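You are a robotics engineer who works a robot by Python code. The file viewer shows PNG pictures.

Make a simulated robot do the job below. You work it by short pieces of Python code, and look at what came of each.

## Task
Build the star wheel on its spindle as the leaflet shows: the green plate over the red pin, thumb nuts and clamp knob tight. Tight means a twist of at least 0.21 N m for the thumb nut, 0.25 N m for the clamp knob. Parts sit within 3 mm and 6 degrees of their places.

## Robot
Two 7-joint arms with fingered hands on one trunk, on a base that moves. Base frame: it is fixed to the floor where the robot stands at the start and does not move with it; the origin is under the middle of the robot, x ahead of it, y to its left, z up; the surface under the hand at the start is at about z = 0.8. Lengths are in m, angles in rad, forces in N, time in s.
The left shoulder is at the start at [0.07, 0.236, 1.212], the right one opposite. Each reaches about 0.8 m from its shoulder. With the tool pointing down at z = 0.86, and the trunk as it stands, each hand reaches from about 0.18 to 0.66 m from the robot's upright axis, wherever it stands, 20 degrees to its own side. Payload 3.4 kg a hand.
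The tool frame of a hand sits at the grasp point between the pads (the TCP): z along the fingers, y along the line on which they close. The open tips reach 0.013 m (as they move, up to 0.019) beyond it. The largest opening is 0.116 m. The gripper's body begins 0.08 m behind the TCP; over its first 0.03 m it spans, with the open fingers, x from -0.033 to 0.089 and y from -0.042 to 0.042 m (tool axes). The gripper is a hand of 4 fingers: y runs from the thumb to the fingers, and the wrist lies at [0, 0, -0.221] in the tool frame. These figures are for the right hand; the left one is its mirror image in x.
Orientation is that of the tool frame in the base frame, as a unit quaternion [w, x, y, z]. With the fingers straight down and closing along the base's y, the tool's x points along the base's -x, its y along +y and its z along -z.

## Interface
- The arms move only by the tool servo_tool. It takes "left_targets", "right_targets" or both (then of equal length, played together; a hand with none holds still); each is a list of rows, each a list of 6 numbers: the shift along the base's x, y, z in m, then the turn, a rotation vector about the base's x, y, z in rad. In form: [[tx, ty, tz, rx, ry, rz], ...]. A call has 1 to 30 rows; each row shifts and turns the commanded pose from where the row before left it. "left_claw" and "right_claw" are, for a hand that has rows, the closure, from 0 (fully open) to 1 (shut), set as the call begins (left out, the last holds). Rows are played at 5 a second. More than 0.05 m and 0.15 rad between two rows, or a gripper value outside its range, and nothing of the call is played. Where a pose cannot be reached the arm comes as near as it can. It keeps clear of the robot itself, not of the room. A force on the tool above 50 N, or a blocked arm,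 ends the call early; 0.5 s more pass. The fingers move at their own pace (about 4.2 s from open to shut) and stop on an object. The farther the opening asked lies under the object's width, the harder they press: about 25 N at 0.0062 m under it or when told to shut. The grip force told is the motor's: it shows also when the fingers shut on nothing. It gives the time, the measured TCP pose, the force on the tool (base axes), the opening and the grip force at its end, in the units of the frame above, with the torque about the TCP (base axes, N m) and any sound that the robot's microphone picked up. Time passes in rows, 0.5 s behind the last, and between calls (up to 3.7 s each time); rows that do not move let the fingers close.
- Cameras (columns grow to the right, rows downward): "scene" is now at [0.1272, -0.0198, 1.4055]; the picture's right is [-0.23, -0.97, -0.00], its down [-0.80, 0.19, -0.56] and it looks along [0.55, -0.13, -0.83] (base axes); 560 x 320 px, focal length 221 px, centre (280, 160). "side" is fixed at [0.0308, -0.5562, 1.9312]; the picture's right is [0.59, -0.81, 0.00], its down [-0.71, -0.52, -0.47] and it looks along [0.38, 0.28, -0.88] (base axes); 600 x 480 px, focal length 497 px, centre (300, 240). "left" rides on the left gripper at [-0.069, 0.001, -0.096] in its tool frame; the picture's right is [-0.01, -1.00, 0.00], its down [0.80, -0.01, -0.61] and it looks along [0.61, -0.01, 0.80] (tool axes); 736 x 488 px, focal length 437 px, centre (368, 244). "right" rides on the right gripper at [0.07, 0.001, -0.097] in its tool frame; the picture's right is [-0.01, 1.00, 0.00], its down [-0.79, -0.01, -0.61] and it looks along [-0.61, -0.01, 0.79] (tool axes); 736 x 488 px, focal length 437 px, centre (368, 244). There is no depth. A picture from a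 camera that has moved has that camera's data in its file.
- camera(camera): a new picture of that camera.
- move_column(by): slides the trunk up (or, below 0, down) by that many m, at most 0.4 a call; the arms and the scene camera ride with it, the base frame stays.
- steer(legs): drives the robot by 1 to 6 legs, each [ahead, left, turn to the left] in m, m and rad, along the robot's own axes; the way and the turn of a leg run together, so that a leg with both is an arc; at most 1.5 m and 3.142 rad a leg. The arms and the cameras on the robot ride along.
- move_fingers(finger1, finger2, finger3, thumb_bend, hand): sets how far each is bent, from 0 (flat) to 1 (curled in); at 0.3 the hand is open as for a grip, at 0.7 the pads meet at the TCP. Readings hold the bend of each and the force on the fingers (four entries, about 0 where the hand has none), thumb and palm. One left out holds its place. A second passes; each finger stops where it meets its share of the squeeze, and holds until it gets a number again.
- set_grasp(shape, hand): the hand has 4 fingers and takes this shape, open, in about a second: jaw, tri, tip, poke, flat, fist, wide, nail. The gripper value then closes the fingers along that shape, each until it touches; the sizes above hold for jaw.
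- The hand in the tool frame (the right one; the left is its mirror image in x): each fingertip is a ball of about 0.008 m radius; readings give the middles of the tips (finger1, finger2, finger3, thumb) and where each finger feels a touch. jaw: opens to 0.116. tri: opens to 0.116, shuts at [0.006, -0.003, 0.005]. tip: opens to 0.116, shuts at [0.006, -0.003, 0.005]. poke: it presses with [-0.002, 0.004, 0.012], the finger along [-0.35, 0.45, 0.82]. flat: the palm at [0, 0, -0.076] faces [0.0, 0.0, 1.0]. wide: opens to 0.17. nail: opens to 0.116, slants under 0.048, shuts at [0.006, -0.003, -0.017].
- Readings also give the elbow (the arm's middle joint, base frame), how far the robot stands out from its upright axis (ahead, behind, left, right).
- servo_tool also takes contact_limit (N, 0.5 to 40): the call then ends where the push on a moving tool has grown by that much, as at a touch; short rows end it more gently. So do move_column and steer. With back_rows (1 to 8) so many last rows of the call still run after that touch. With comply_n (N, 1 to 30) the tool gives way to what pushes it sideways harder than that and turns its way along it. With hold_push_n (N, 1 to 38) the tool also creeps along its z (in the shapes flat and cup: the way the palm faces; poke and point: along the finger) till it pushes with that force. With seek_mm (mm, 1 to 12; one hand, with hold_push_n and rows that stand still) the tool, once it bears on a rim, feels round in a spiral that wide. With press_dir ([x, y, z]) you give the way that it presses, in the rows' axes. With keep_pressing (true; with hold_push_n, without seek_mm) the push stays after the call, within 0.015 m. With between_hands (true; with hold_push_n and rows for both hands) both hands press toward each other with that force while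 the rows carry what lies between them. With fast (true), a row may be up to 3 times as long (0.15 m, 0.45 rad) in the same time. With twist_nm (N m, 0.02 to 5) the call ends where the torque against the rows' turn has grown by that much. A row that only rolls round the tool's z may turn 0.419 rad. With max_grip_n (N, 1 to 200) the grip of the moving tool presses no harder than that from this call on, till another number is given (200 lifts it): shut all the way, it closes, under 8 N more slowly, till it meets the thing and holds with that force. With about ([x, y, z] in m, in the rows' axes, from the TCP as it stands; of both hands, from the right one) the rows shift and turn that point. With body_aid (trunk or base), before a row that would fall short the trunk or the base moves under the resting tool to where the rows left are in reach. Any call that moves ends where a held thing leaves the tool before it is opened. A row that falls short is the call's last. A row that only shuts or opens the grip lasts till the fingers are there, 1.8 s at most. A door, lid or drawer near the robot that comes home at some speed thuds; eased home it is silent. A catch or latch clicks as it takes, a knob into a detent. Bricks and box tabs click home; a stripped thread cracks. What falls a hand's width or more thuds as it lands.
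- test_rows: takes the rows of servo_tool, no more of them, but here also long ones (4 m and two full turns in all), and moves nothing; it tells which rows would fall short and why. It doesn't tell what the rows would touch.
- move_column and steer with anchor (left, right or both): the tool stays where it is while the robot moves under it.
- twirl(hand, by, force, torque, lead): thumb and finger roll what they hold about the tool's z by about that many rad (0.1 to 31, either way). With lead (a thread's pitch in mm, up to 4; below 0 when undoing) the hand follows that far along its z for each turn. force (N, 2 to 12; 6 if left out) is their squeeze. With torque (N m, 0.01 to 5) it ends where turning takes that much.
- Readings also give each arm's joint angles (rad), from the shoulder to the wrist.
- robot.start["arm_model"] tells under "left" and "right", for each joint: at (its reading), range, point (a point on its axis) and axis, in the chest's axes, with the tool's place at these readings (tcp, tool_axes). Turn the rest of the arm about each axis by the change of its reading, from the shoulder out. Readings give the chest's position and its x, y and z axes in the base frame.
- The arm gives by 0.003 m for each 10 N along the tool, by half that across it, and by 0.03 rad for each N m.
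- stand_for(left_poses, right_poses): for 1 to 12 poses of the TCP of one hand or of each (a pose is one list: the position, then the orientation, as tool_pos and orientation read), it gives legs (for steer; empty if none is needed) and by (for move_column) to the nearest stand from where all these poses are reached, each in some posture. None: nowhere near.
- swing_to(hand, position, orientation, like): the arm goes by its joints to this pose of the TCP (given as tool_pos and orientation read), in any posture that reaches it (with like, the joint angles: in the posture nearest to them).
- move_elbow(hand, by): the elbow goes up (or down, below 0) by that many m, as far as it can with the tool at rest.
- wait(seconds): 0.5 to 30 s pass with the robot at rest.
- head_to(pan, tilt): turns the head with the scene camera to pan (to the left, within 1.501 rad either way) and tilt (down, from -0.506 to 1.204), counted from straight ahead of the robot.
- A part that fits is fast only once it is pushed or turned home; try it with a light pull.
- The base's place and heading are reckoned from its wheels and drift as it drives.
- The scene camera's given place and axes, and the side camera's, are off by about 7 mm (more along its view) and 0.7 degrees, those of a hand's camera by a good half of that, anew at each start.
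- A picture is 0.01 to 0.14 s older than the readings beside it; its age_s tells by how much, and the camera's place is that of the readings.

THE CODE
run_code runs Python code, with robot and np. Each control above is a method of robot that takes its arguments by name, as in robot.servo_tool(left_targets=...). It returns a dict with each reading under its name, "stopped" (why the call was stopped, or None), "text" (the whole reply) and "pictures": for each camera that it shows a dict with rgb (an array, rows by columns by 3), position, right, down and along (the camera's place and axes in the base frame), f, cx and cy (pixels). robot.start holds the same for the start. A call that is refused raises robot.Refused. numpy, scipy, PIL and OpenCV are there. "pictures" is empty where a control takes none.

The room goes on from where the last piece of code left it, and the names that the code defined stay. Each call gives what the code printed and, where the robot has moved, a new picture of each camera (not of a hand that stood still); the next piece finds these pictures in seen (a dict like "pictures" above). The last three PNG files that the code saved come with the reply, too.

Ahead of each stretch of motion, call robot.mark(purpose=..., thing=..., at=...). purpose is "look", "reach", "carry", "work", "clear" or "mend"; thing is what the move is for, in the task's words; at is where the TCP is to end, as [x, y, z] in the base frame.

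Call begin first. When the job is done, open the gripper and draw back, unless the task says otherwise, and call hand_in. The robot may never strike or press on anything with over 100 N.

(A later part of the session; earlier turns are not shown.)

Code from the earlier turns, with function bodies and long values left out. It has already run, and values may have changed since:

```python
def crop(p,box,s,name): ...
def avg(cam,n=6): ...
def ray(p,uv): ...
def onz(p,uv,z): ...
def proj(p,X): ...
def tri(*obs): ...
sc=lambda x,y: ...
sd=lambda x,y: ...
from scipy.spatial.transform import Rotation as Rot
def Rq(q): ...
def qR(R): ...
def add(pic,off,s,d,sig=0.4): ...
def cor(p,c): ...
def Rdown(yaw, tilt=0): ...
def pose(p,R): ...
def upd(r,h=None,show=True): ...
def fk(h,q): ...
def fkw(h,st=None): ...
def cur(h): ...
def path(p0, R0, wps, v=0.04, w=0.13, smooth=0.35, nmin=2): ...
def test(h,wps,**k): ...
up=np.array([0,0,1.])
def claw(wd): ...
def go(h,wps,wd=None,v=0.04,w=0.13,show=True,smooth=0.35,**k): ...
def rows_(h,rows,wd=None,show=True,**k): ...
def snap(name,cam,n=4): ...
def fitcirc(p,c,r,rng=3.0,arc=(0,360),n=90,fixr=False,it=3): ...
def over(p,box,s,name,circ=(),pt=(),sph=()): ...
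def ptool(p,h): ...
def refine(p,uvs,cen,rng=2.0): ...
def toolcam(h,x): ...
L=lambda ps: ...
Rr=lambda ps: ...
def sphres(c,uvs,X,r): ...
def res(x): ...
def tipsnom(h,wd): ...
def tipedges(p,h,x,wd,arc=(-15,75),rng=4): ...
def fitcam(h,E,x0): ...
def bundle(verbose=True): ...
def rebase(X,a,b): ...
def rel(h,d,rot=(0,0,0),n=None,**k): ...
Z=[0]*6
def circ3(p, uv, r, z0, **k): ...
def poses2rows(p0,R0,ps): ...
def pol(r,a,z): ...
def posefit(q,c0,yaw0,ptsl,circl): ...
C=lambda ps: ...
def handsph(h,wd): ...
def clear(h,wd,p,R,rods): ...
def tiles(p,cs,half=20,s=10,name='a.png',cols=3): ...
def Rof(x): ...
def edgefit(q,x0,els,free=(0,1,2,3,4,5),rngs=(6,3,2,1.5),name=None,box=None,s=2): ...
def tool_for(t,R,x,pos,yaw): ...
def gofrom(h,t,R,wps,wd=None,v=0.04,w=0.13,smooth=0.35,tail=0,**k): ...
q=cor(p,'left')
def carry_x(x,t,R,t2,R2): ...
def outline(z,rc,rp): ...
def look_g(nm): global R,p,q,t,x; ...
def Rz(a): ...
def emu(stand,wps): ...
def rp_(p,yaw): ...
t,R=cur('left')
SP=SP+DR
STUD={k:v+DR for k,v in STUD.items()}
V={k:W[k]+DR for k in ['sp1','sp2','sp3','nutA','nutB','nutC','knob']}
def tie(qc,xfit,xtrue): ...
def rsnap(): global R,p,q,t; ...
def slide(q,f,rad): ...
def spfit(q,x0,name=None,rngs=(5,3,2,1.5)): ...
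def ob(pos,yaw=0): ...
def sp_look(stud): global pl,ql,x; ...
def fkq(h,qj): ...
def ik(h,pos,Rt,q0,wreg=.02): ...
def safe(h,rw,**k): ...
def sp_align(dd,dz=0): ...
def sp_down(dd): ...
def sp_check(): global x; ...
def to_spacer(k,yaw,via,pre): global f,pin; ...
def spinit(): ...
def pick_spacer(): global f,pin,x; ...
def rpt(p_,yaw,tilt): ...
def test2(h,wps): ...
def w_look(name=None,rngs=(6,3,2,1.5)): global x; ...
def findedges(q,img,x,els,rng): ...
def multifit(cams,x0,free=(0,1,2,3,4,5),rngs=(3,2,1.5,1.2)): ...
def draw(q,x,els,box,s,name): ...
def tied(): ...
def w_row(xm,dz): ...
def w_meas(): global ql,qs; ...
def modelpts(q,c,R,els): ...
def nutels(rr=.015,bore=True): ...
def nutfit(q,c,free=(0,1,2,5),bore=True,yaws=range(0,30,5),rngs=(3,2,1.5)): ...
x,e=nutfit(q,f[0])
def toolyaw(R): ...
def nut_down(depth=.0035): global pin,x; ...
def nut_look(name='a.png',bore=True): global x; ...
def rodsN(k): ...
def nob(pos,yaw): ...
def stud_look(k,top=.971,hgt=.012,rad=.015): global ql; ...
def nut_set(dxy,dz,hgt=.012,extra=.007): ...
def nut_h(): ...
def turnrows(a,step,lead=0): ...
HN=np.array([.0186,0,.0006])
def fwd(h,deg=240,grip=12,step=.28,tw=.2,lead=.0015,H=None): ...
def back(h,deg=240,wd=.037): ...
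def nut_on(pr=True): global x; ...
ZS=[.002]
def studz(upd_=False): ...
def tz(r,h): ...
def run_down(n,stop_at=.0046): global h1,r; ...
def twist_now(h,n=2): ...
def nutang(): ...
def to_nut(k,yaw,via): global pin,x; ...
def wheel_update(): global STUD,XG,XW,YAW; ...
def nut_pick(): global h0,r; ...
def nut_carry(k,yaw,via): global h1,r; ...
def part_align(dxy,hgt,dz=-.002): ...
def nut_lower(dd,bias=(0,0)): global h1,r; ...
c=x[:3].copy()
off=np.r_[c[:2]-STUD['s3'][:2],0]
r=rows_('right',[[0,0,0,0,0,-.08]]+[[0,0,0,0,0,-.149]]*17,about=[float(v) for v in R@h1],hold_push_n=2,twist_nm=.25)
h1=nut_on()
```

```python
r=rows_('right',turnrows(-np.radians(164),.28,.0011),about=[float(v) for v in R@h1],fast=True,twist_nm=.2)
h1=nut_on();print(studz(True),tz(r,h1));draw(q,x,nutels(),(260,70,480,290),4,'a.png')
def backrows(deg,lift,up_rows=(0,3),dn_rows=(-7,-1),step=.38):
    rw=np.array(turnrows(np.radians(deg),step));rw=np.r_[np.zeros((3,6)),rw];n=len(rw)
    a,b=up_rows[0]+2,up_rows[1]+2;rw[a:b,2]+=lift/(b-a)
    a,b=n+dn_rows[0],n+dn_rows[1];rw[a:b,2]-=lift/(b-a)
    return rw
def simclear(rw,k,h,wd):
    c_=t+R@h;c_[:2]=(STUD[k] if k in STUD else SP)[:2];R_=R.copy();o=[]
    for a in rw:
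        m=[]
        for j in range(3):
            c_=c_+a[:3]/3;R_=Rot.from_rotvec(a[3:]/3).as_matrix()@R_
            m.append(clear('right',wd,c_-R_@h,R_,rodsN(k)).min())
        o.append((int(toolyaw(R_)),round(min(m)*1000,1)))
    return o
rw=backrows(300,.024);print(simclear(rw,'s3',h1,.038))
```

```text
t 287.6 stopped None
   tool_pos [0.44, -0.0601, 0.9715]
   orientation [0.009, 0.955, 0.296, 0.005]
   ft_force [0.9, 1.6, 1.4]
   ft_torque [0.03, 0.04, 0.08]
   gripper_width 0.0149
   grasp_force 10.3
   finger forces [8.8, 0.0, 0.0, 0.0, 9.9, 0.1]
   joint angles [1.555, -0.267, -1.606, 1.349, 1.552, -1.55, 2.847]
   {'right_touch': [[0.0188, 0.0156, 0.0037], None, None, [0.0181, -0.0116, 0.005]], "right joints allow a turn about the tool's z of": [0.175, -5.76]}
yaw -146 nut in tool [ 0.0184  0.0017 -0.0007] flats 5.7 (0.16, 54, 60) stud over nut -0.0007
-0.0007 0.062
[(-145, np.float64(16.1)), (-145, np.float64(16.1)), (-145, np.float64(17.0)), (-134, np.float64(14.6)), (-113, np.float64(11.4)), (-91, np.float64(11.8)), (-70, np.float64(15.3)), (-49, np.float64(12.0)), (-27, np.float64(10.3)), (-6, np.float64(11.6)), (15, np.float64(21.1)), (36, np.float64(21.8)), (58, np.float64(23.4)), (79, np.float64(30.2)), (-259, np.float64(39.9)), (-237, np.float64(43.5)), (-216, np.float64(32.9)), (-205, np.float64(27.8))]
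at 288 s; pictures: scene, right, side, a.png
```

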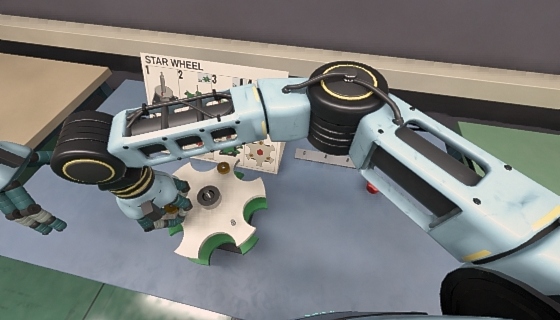

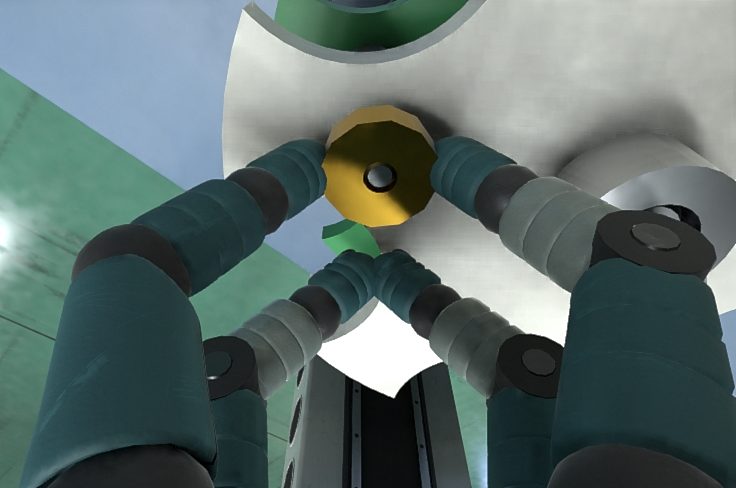

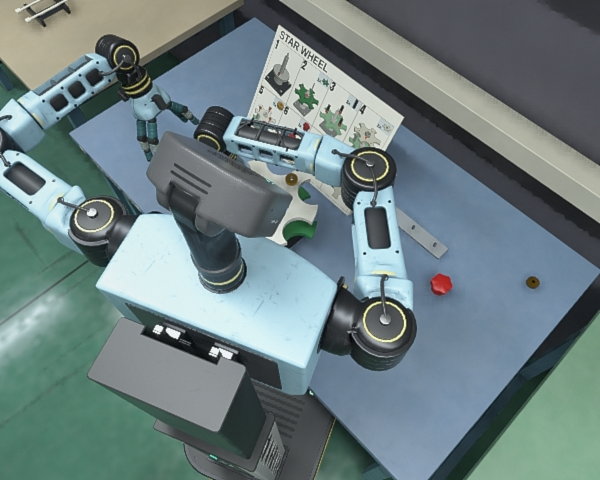

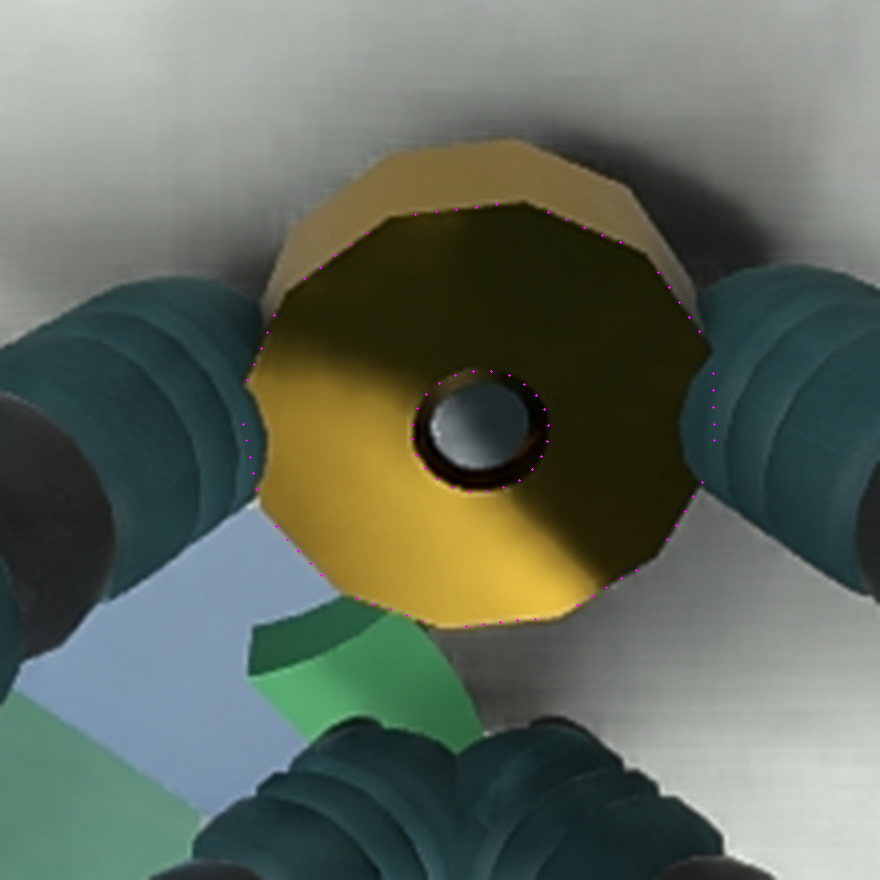

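```python
def flats(): return (np.degrees(x[5])-toolyaw(R)+15)%30-15
def back2(k,h,deg,lift=.024,wd=.038,**kw):
    rw=backrows(deg,lift,**kw);assert min(v for _,v in simclear(rw,k,h,wd))>6
    r=rows_('right',rw,wd=wd,about=[float(v) for v in R@h],fast=True,show=False);print('back',r['stopped'],r['right_ft_force'],r['right_finger forces'],r['right_joint angles'][-1]);return r
a=300+flats()
r=back2('s3',h1,a);h1=nut_on();draw(q,x,nutels(),(260,70,480,290),4,'b.png')
assert not r['stopped'] and np.linalg.norm(h1-HN)<.004
r=fwd(h1,deg=a,lead=.0012);h1=nut_on();print(studz(True),tz(r,h1),r['right_joint angles']);draw(q,x,nutels(),(260,70,480,290),4,'a.png')
```

```text
back None [0.3, 0.2, 0.8] [0.0, 0.0, 0.0, 0.0, 0.0, 0.0] -2.536
yaw -200 nut in tool [ 0.0193  0.0016 -0.0013] flats 0.3 (0.08, 60, 60) stud over nut -0.0007
t 298.8 None F [-0.7, 0.7, 1.3] T [0.03, -0.03, 0.04] [11.3, 0.1, 0.1, 0.0, 12.5, 0.0] []
yaw -146 nut in tool [ 0.0184 -0.0004  0.0006] flats -1.1 (0.12, 57, 60) stud over nut 0.0004
0.0004 0.022 [1.538, -0.26, -1.587, 1.347, 1.536, -1.569, 2.843]
at 299 s; pictures: scene, side, b.png, a.png
```

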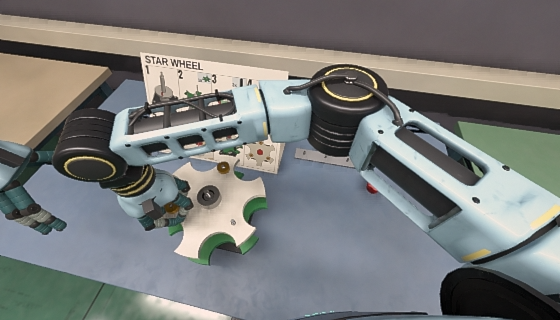

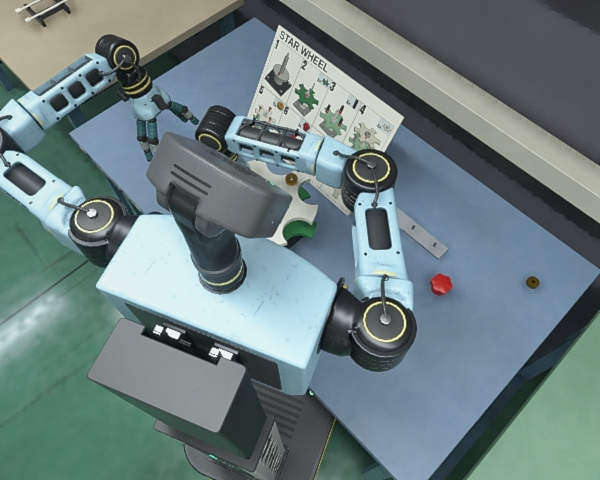

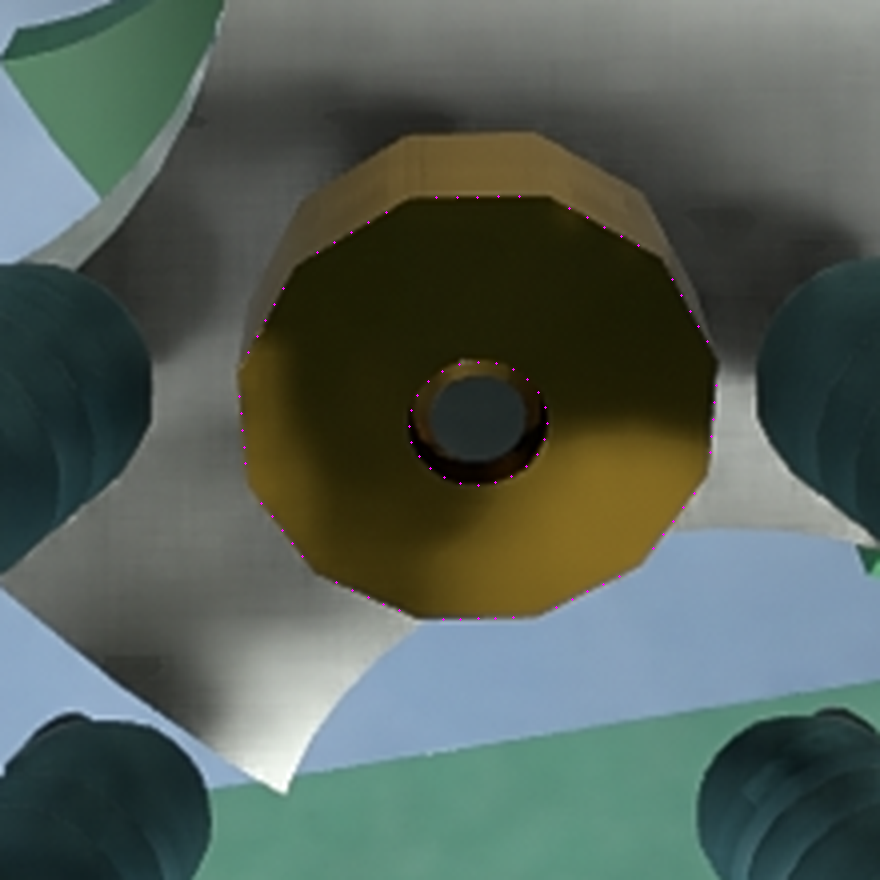

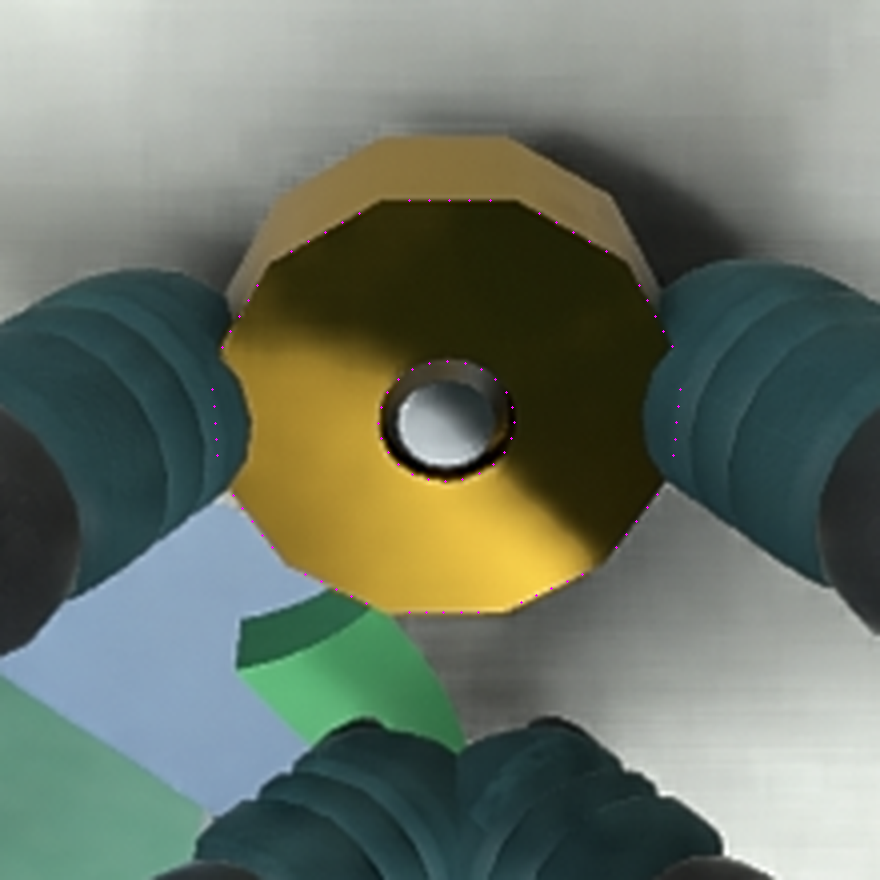

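```python
def stroke(k,a,af=None,**kw):
    global r,h1
    r=back2(k,h1,a,**kw);h1=nut_on()
    assert not r['stopped'] and np.linalg.norm(h1-HN)<.004
    r=fwd(h1,deg=af or a,lead=.0012);h1=nut_on();z_=studz(True);print('   ',z_,tz(r,h1),r['right_joint angles'][-1]);draw(q,x,nutels(),(260,70,480,290),4,'a.png');return z_
for a in (315,314):
    z_=stroke('s3',a)
    if r['stopped']: break
nut_h();
```

```text
back None [-0.7, -0.5, -0.6] [0.0, 0.1, 0.0, 0.1, 0.0, 0.0] -2.681
yaw -191 nut in tool [ 0.0172 -0.0007  0.    ] flats 14.4 (0.1, 59, 60) stud over nut 0.0003
t 309.9 None F [2.5, 0.7, 1.7] T [0.06, -0.08, 0.01] [11.0, 0.0, 0.0, 0.0, 10.6, 0.0] []
yaw -146 nut in tool [0.0189 0.0005 0.0001] flats -0.6 (0.13, 56, 60) stud over nut 0.0011
    0.0011 0.024 2.85
back None [-0.5, 0.1, 1.0] [0.0, 0.0, 0.0, 0.0, 0.1, 0.0] -2.658
yaw -192 nut in tool [ 0.0195 -0.     -0.0001] flats -14.1 (0.09, 59, 60) stud over nut 0.0013
t 321.0 None F [-1.8, -0.6, 0.6] T [-0.03, -0.01, 0.05] [11.5, 0.1, 0.0, 0.0, 12.1, 0.0] []
yaw -146 nut in tool [ 0.0189  0.0004 -0.0002] flats -14.7 (0.13, 53, 60) stud over nut 0.002
    0.002 0.041 2.841
top over white plate 0.0168 (0.47, 24, 162)
at 321 s; pictures: scene, side, a.png
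```

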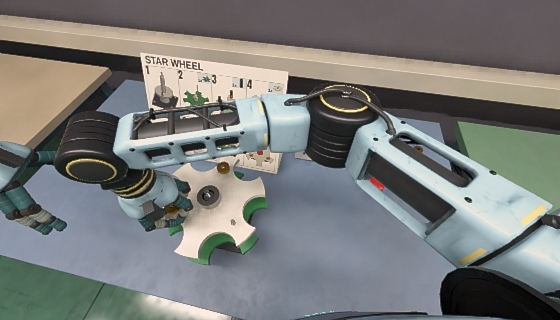

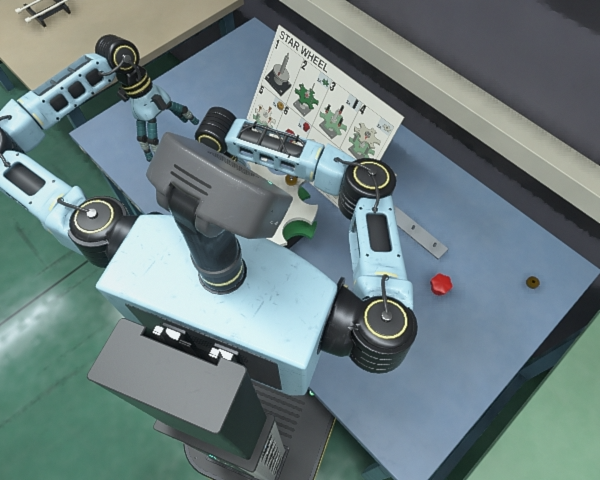

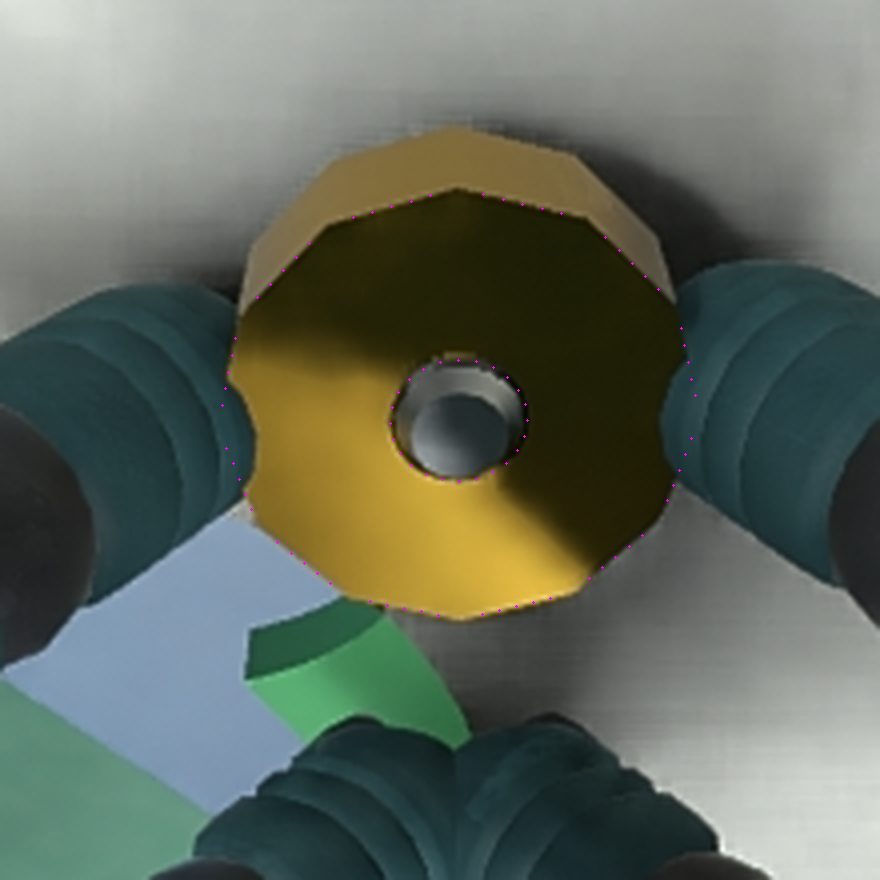

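```python
z_=stroke('s3',315);print(r['right_elbow'],r['right_joint angles'],r['text'][-300:])
crop(avg('left',3),(190,150,540,470),3,'b.png')
```

```text
back None [0.5, 1.2, 0.3] [0.2, 0.0, 0.0, 0.1, 0.0, 0.1] -2.686
yaw -191 nut in tool [ 0.0174  0.0013 -0.0004] flats -0.2 (0.12, 59, 60) stud over nut 0.002
t 332.0 None F [2.2, -0.6, 2.3] T [0.0, -0.09, 0.02] [12.0, 0.0, 0.0, 0.0, 10.4, 0.1] []
yaw -146 nut in tool [0.0192 0.0004 0.0003] flats 7.4 (0.14, 52, 60) stud over nut 0.003
    0.003 0.053 2.838
[0.4953, -0.3608, 1.1688] [1.415, -0.269, -1.492, 1.353, 1.386, -1.667, 2.838] 5.76]
trunk travel left (down, up): [-0.716, 0.224]
robot x, y, heading: [0.151, -0.3091, 0.262]
stands out: [0.489, 0.263, 0.567, 0.298]
chest position: [0.15, -0.3098, 1.2091]
chest axes: [[0.9661, 0.2582, -0.0027], [-0.2582, 0.9661, -0.0019], [0.0021, 0.0025, 1.0]]
head pan, tilt: [-0.232, 0.969]
at 332 s; pictures: scene, right, side, a.png, b.png
```

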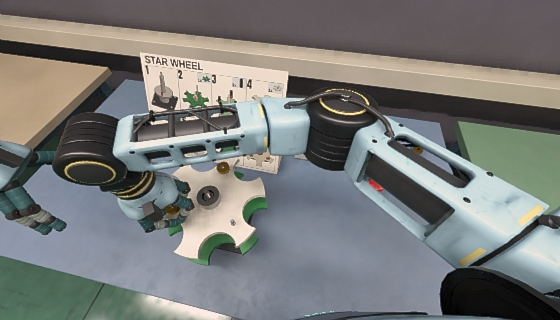

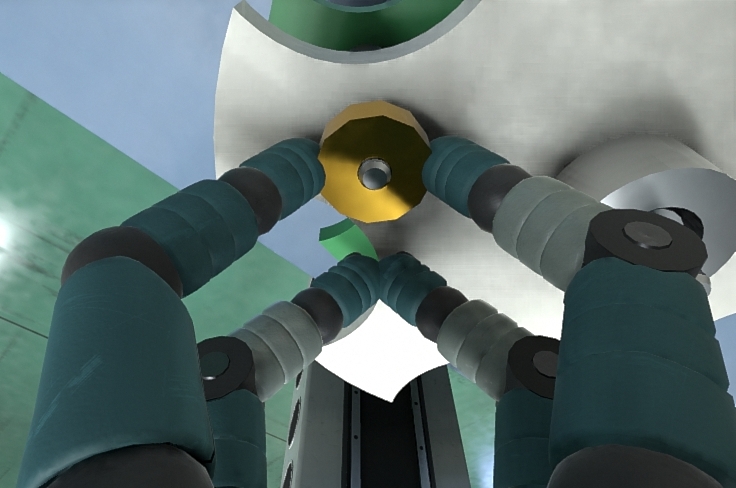

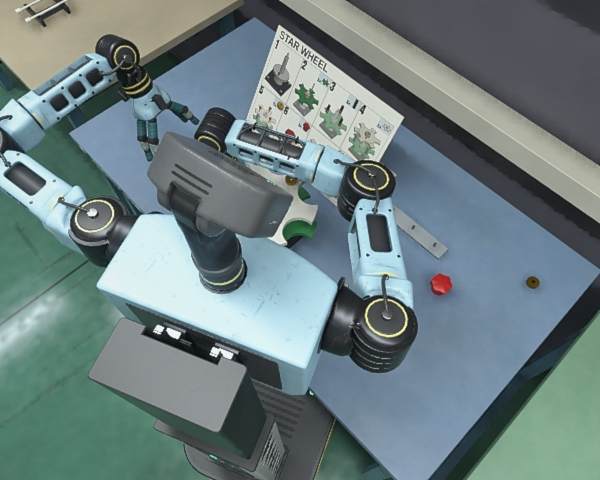

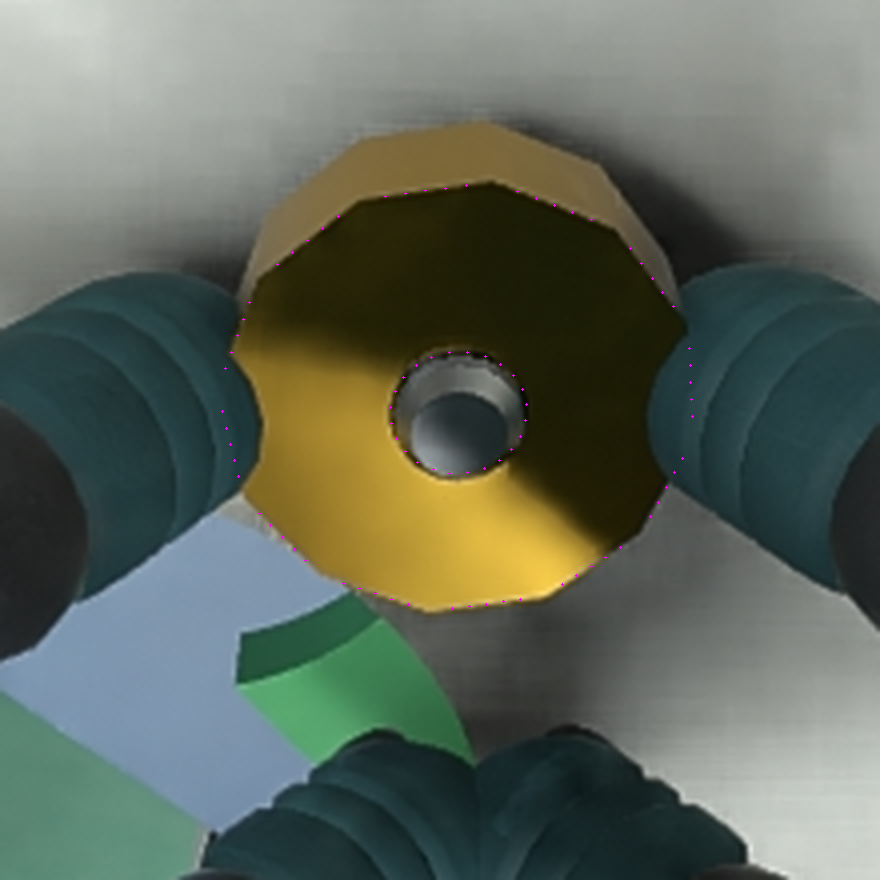

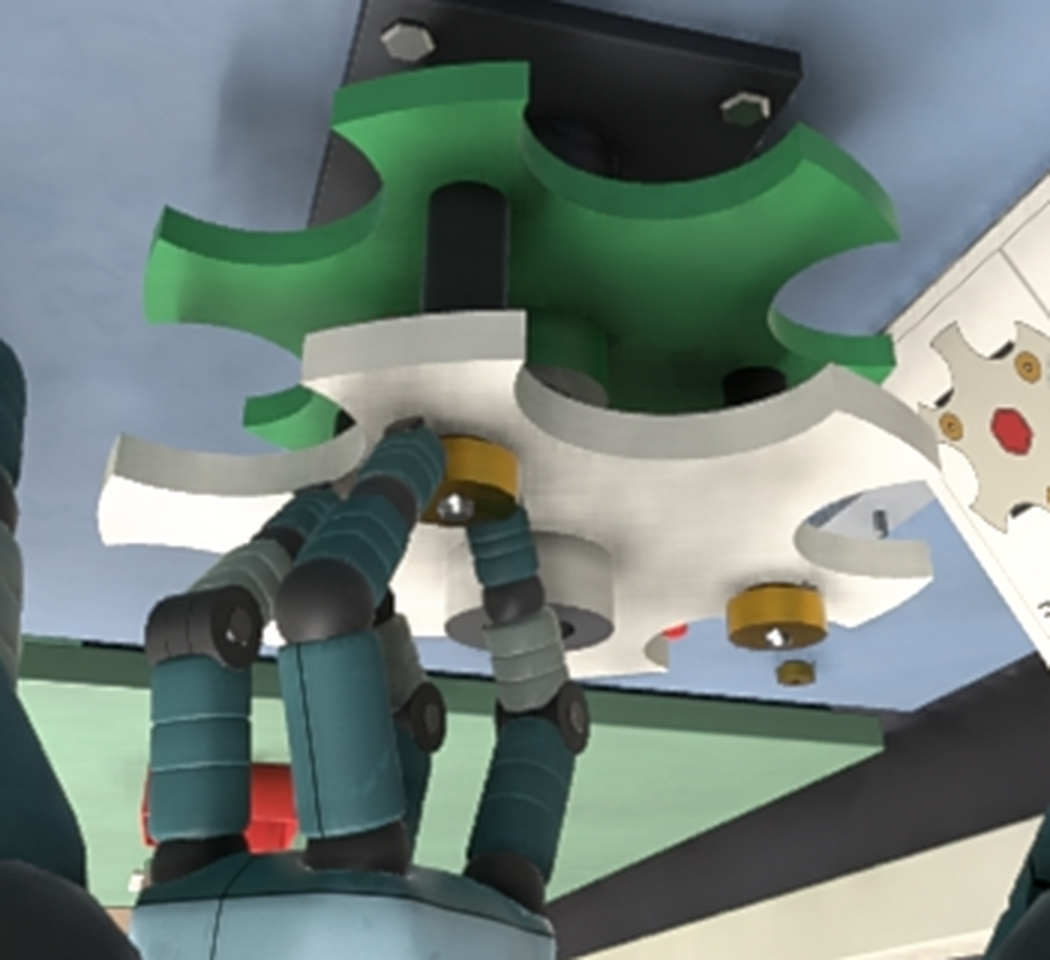

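```python
r=back2('s3',h1,300+flats());h1=nut_on()
assert not r['stopped'] and np.linalg.norm(h1-HN)<.004
def snug(h,H=None,n=22,step=.11,grip=20,tw=.17,lead=.001):
    H=HN if H is None else H
    r=rows_('right',[np.r_[R@(h-H),0,0,0]]+[Z]*7+[[0,0,-lead*step/6.283,0,0,-step]]*n,wd=0.0,max_grip_n=grip,about=[float(v) for v in R@H],twist_nm=tw);return r
r=snug(h1);h1=nut_on();print(studz(True),tz(r,h1));draw(q,x,nutels(),(260,70,480,290),4,'a.png');print(r['text'][-300:])
```

```text
back None [0.6, -0.2, -1.4] [0.0, 0.0, 0.0, 0.0, 0.1, 0.1] -2.555
yaw -198 nut in tool [ 0.0196  0.0007 -0.0002] flats 0.2 (0.07, 59, 60) stud over nut 0.0031
t 343.8 stopped None
   tool_pos [0.4725, -0.0452, 0.9686]
   orientation [-0.003, -0.197, 0.98, 0.01]
   ft_force [-2.3, 1.8, 0.2]
   ft_torque [0.05, 0.0, 0.12]
   gripper_width 0.0163
   grasp_force 20.1
   finger forces [18.2, 0.1, 0.0, 0.0, 15.8, 0.0]
   joint angles [1.459, -0.286, -1.522, 1.189, 1.447, -1.585, -0.236]
   {'right_touch': [[0.019, 0.0138, 0.0043], None, None, [0.0179, -0.0129, 0.0043]], "right joints allow a turn about the tool's z of": [3.316, -2.618]}
yaw 23 nut in tool [ 0.0194 -0.      0.0006] flats 7.1 (0.08, 53, 60) stud over nut 0.0033
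0.0033 0.17
8]
trunk travel left (down, up): [-0.716, 0.224]
robot x, y, heading: [0.1509, -0.3091, 0.262]
stands out: [0.489, 0.263, 0.568, 0.298]
chest position: [0.1497, -0.3083, 1.2112]
chest axes: [[0.9661, 0.2583, -0.0024], [-0.2583, 0.9661, -0.0028], [0.0016, 0.0033, 1.0]]
head pan, tilt: [-0.232, 0.969]
at 344 s; pictures: scene, right, side, a.png
```

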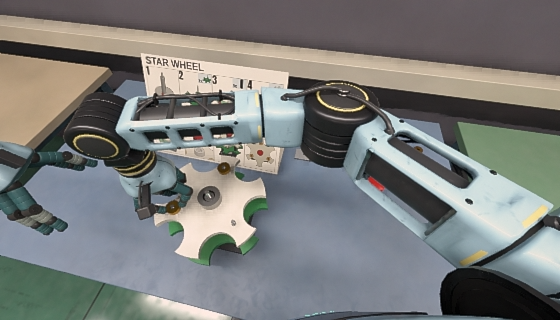

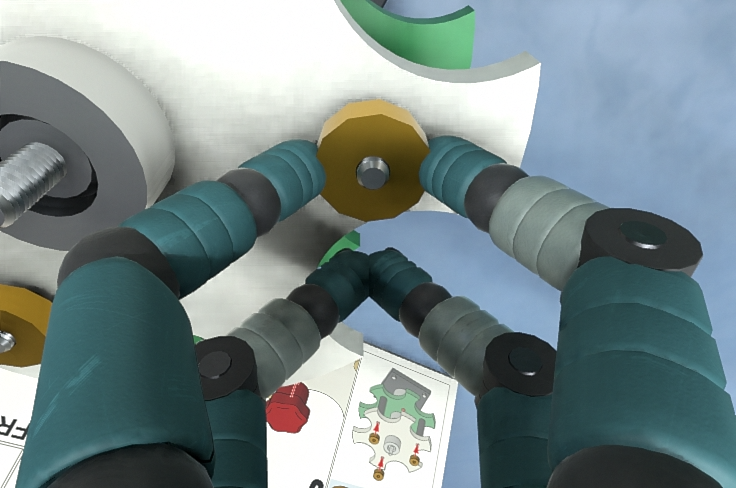

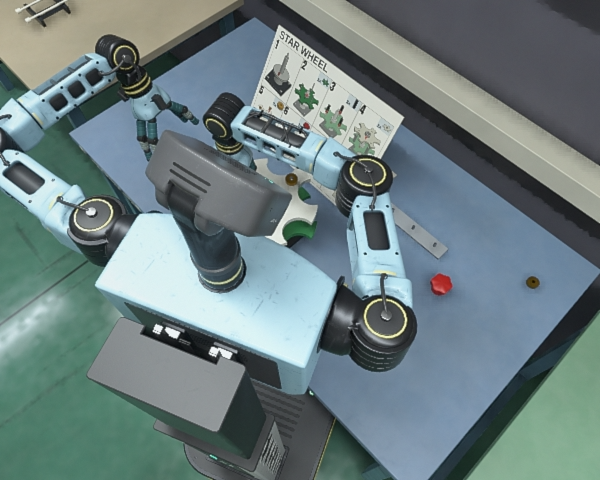

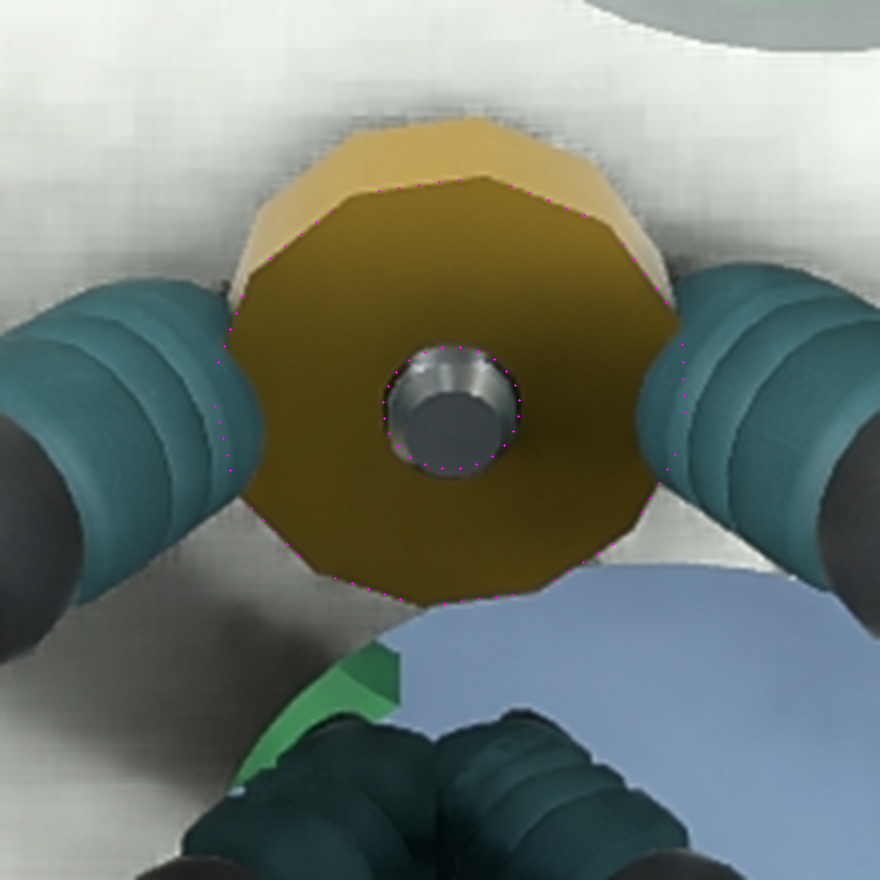

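```python
y0=np.degrees(x[5])
r=rows_('right',[Z]*1+[[0,0,0,0,0,-.035]]*12,wd=0.0,max_grip_n=25,about=[float(v) for v in R@h1],twist_nm=.17)
h1=nut_on();print(studz(True),tz(r,h1),'nut turned',(np.degrees(x[5])-y0+15)%30-15);draw(q,x,nutels(),(260,70,480,290),4,'a.png');print(r['text'][-300:])
```

```text
t 347.0 stopped None
   tool_pos [0.4741, -0.0525, 0.9685]
   orientation [-0.001, 0.01, 1.0, 0.008]
   ft_force [-0.8, 6.4, 0.3]
   ft_torque [0.05, 0.0, 0.17]
   gripper_width 0.0163
   grasp_force 24.6
   finger forces [26.4, 0.0, 0.1, 0.0, 20.3, 0.0]
   joint angles [1.478, -0.248, -1.531, 1.251, 1.463, -1.581, 0.209]
   {'right_touch': [[0.0179, 0.014, 0.0041], None, None, [0.0178, -0.0144, 0.0025]], "right joints allow a turn about the tool's z of": [2.793, -3.142]}
yaw -1 nut in tool [ 0.0186 -0.0001  0.0004] flats 14.8 (0.1, 51, 60) stud over nut 0.0033
0.0033 0.289 nut turned 13.732317662987192
142]
trunk travel left (down, up): [-0.716, 0.224]
robot x, y, heading: [0.1509, -0.3091, 0.262]
stands out: [0.489, 0.263, 0.569, 0.296]
chest position: [0.149, -0.3078, 1.2069]
chest axes: [[0.9661, 0.2583, -0.0026], [-0.2583, 0.966, -0.0035], [0.0016, 0.0041, 1.0]]
head pan, tilt: [-0.232, 0.969]
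at 347 s; pictures: scene, right, side, a.png
```

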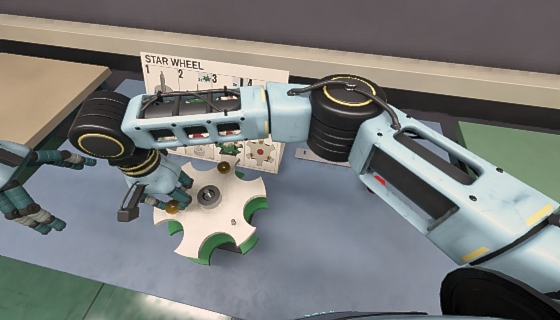

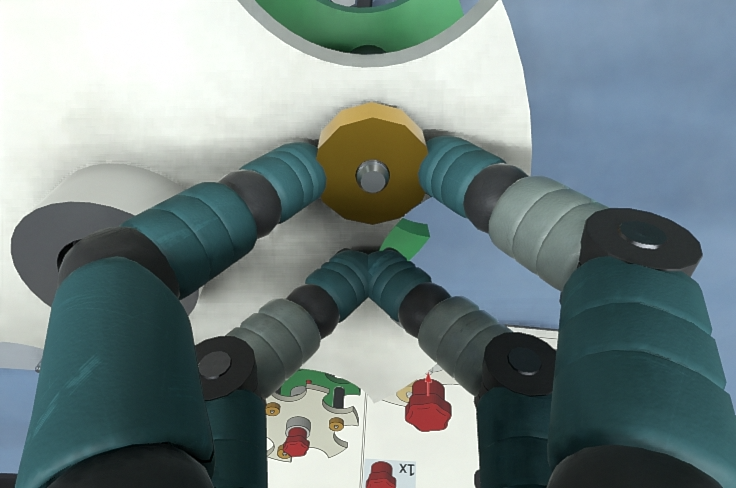

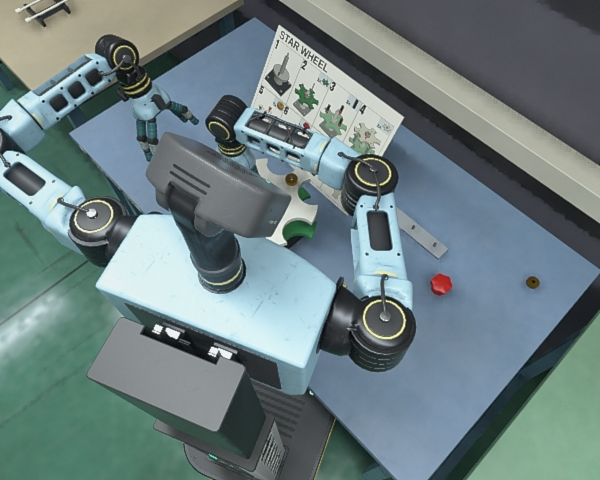

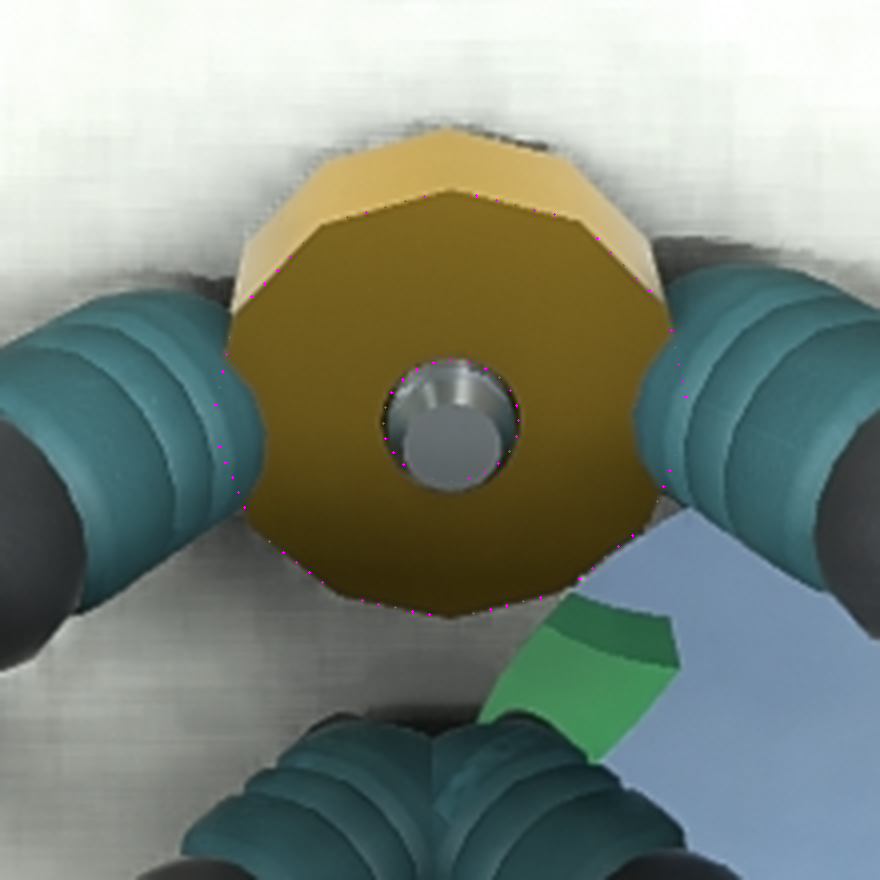

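```python
for i in range(3):
    r=upd(robot.wait(seconds=.5));print(tz(r,h1),r['right_ft_force'],r['right_ft_torque'])
nut_h();
```

```text
0.279 [-1.0, 5.9, -0.2] [0.02, 0.03, 0.17]
0.295 [-1.4, 6.2, 0.8] [0.05, -0.03, 0.18]
0.196 [-1.1, 5.7, 0.7] [0.01, -0.02, 0.09]
top over white plate 0.0138 (0.37, 36, 162)
at 348 s; pictures: scene, side
```

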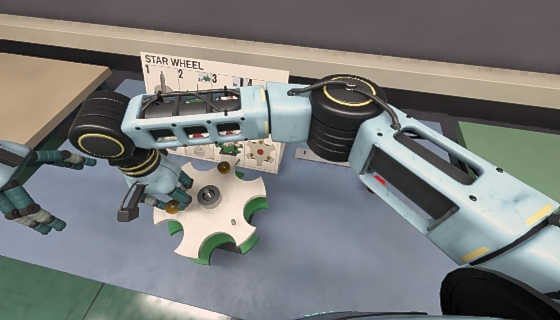

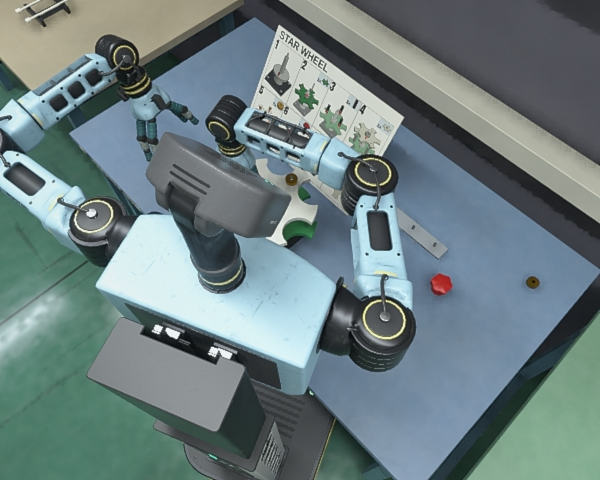

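```python
y0=np.degrees(x[5])
r=rows_('right',[[0,0.0001,0,0,0,-.035]]*5,about=[float(v) for v in R@h1],twist_nm=.12)
h1=nut_on();print(studz(True),tz(r,h1),'nut turned',(np.degrees(x[5])-y0+15)%30-15);draw(q,x,nutels(),(260,70,480,290),4,'a.png')
print(twist_now(h1,2))
for wd in(.034,.038,.04): print(wd,[clear('right',wd,t+dz*up,R,rodsN('s3')).min().round(4) for dz in(0,.01,.02,.03)])
print(V['nutC'],V['knob'])
for yw in(-130,-110,-90,-60,-30,0,30,60): print(yw,test2('right',[(t+.055*up,R),rp_([.52,-.30,1.02],(yw-11)/2),rp_([.68,-.62,.92],yw),rp_(V['nutC']-.004*up,yw)]))
```

```text
t 349.9 stopped stopped in row 4 (right hand): the torque grew by the amount asked; the commanded pose is now the measured one
   tool_pos [0.4743, -0.0528, 0.969]
   orientation [0.0, 0.055, 0.998, 0.008]
   ft_force [-1.2, 2.7, 0.3]
   ft_torque [0.02, 0.0, 0.18]
   gripper_width 0.0167
   grasp_force 25.3
   finger forces [25.7, 0.0, 0.0, 0.0, 22.8, 0.0]
   joint angles [1.473, -0.248, -1.525, 1.251, 1.456, -1.588, 0.297]
   {'right_touch': [[0.0184, 0.0147, 0.0045], None, None, [0.019, -0.0146, 0.0047]], "right joints allow a turn about the tool's z of": [2.793, -3.142], 'stopped in row 4 (right hand)': 'the torque grew by the amount asked; the commanded pose is now the measured one'}
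yaw -6 nut in tool [ 0.0191 -0.0004  0.0005] flats -13.7 (0.07, 48, 60) stud over nut 0.0033
0.0033 0.229 nut turned -3.4270095127510736
[np.float64(0.235), np.float64(0.248)]
0.034 [np.float64(0.0065), np.float64(0.0104), np.float64(0.0143), np.float64(0.0201)]
0.038 [np.float64(0.0046), np.float64(0.0086), np.float64(0.0125), np.float64(0.0187)]
0.04 [np.float64(0.0036), np.float64(0.0077), np.float64(0.0116), np.float64(0.018)]
[ 0.7448 -0.729   0.815 ] [ 0.5998 -0.5515  0.8361]
-130 every row is in reach
-110 every row is in reach
-90 every row is in reach
-60 every row is in reach
-30 every row is in reach
0 every row is in reach
30 every row is in reach
60 every row is in reach
at 351 s; pictures: scene, right, side, a.png
```

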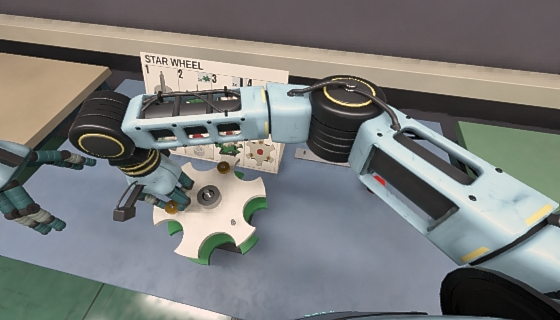

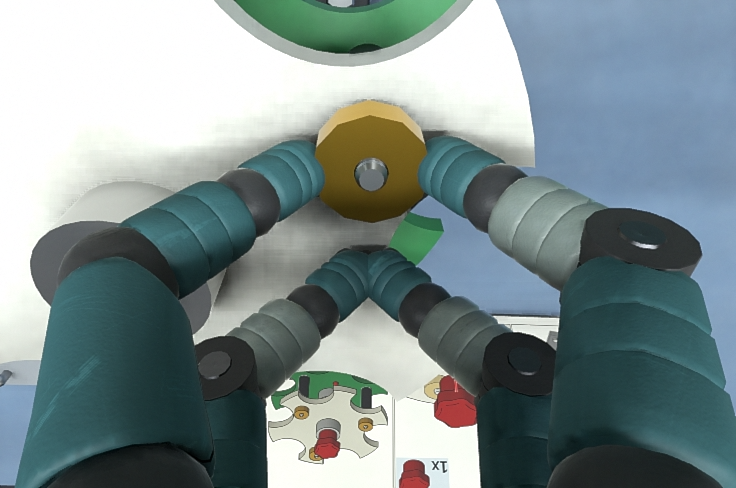

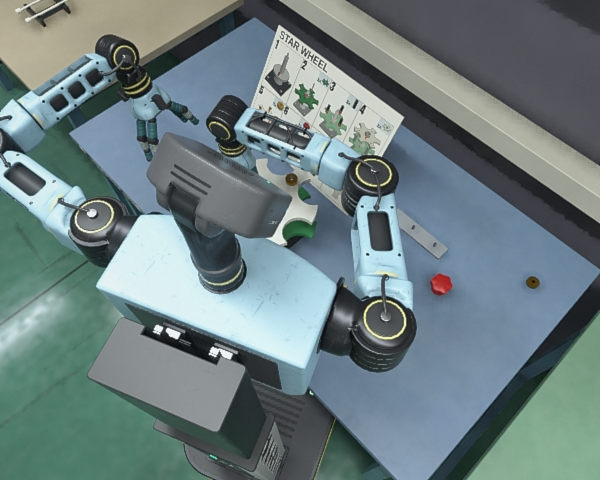

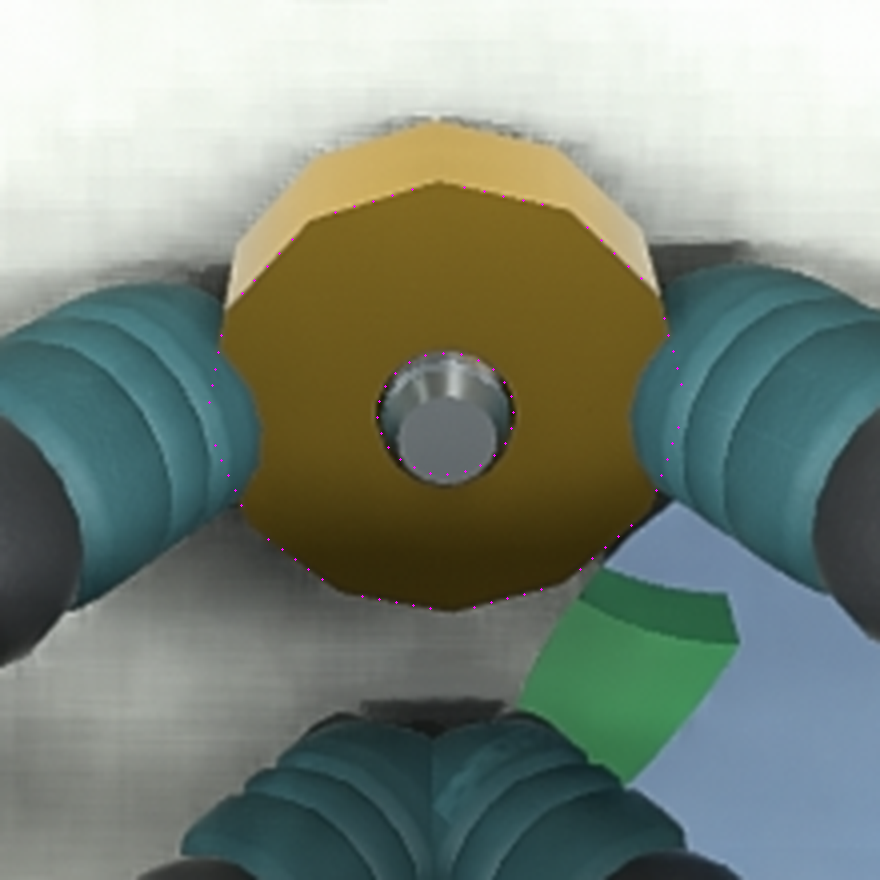

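```python
def rowclear(rw,wd,rods,p0=None,R0=None):
    p_=(t if p0 is None else p0).copy();R_=(R if R0 is None else R0).copy();o=[]
    for a in np.array(rw):
        m=[]
        for j in range(4):
            p_=p_+a[:3]/4;R_=Rot.from_rotvec(a[3:]/4).as_matrix()@R_;m.append(clear('right',wd,p_,R_,rods).min())
        o.append(int(min(m)*1000))
    return o
rsnap()
for yw in(70,90,110):
    wps=[(t+.062*up,R),rp_([.53,-.30,1.03],(yw-6)*.4),rp_([.70,-.65,.91],yw),rp_(V['nutC']+.022*up,yw)]
    rw=path(t,R,wps,v=.042,w=.145,smooth=.3);print(yw,len(rw),rowclear(rw,.04,rodsN('s3'))[:9],robot.test_rows(right_targets=rw)['text'][:100])
    print(test2('right',wps+[rp_(V['nutC']-.004*up,yw),rp_(V['nutC']+.05*up,yw),rp_([.6,-.48,.97],(yw+180)/2),rp_([.45,-.25,1.0],178),rp_(STUD['s2']+.99*up,180),rp_(STUD['s2']+.965*up,180)]))
```

```text
70 22 [5, 13, 25, 23, 23, 26, 55, 73, 101] every row is in reach
right fingertips at the last pose, as now bent (base frame): [[0.727, -0.722, 
every row is in reach
90 22 [5, 13, 25, 23, 23, 26, 55, 73, 100] every row is in reach
right fingertips at the last pose, as now bent (base frame): [[0.726, -0.729, 
every row is in reach
110 22 [5, 13, 26, 23, 23, 27, 56, 74, 100] right hand would fall short: row 19, 20, 21, 22 (row 19: joint 7 at its end (1 is at the shoulder); 
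right hand would fall short: row 4, 5, 6, 7 (row 4: joint 7 at its end (1 is at the shoulder); short by 0.098 m and 0.0 rad; another posture of the arm reaches the last pose; with body_aid the robot l
at 351 s; pictures: scene, side
```

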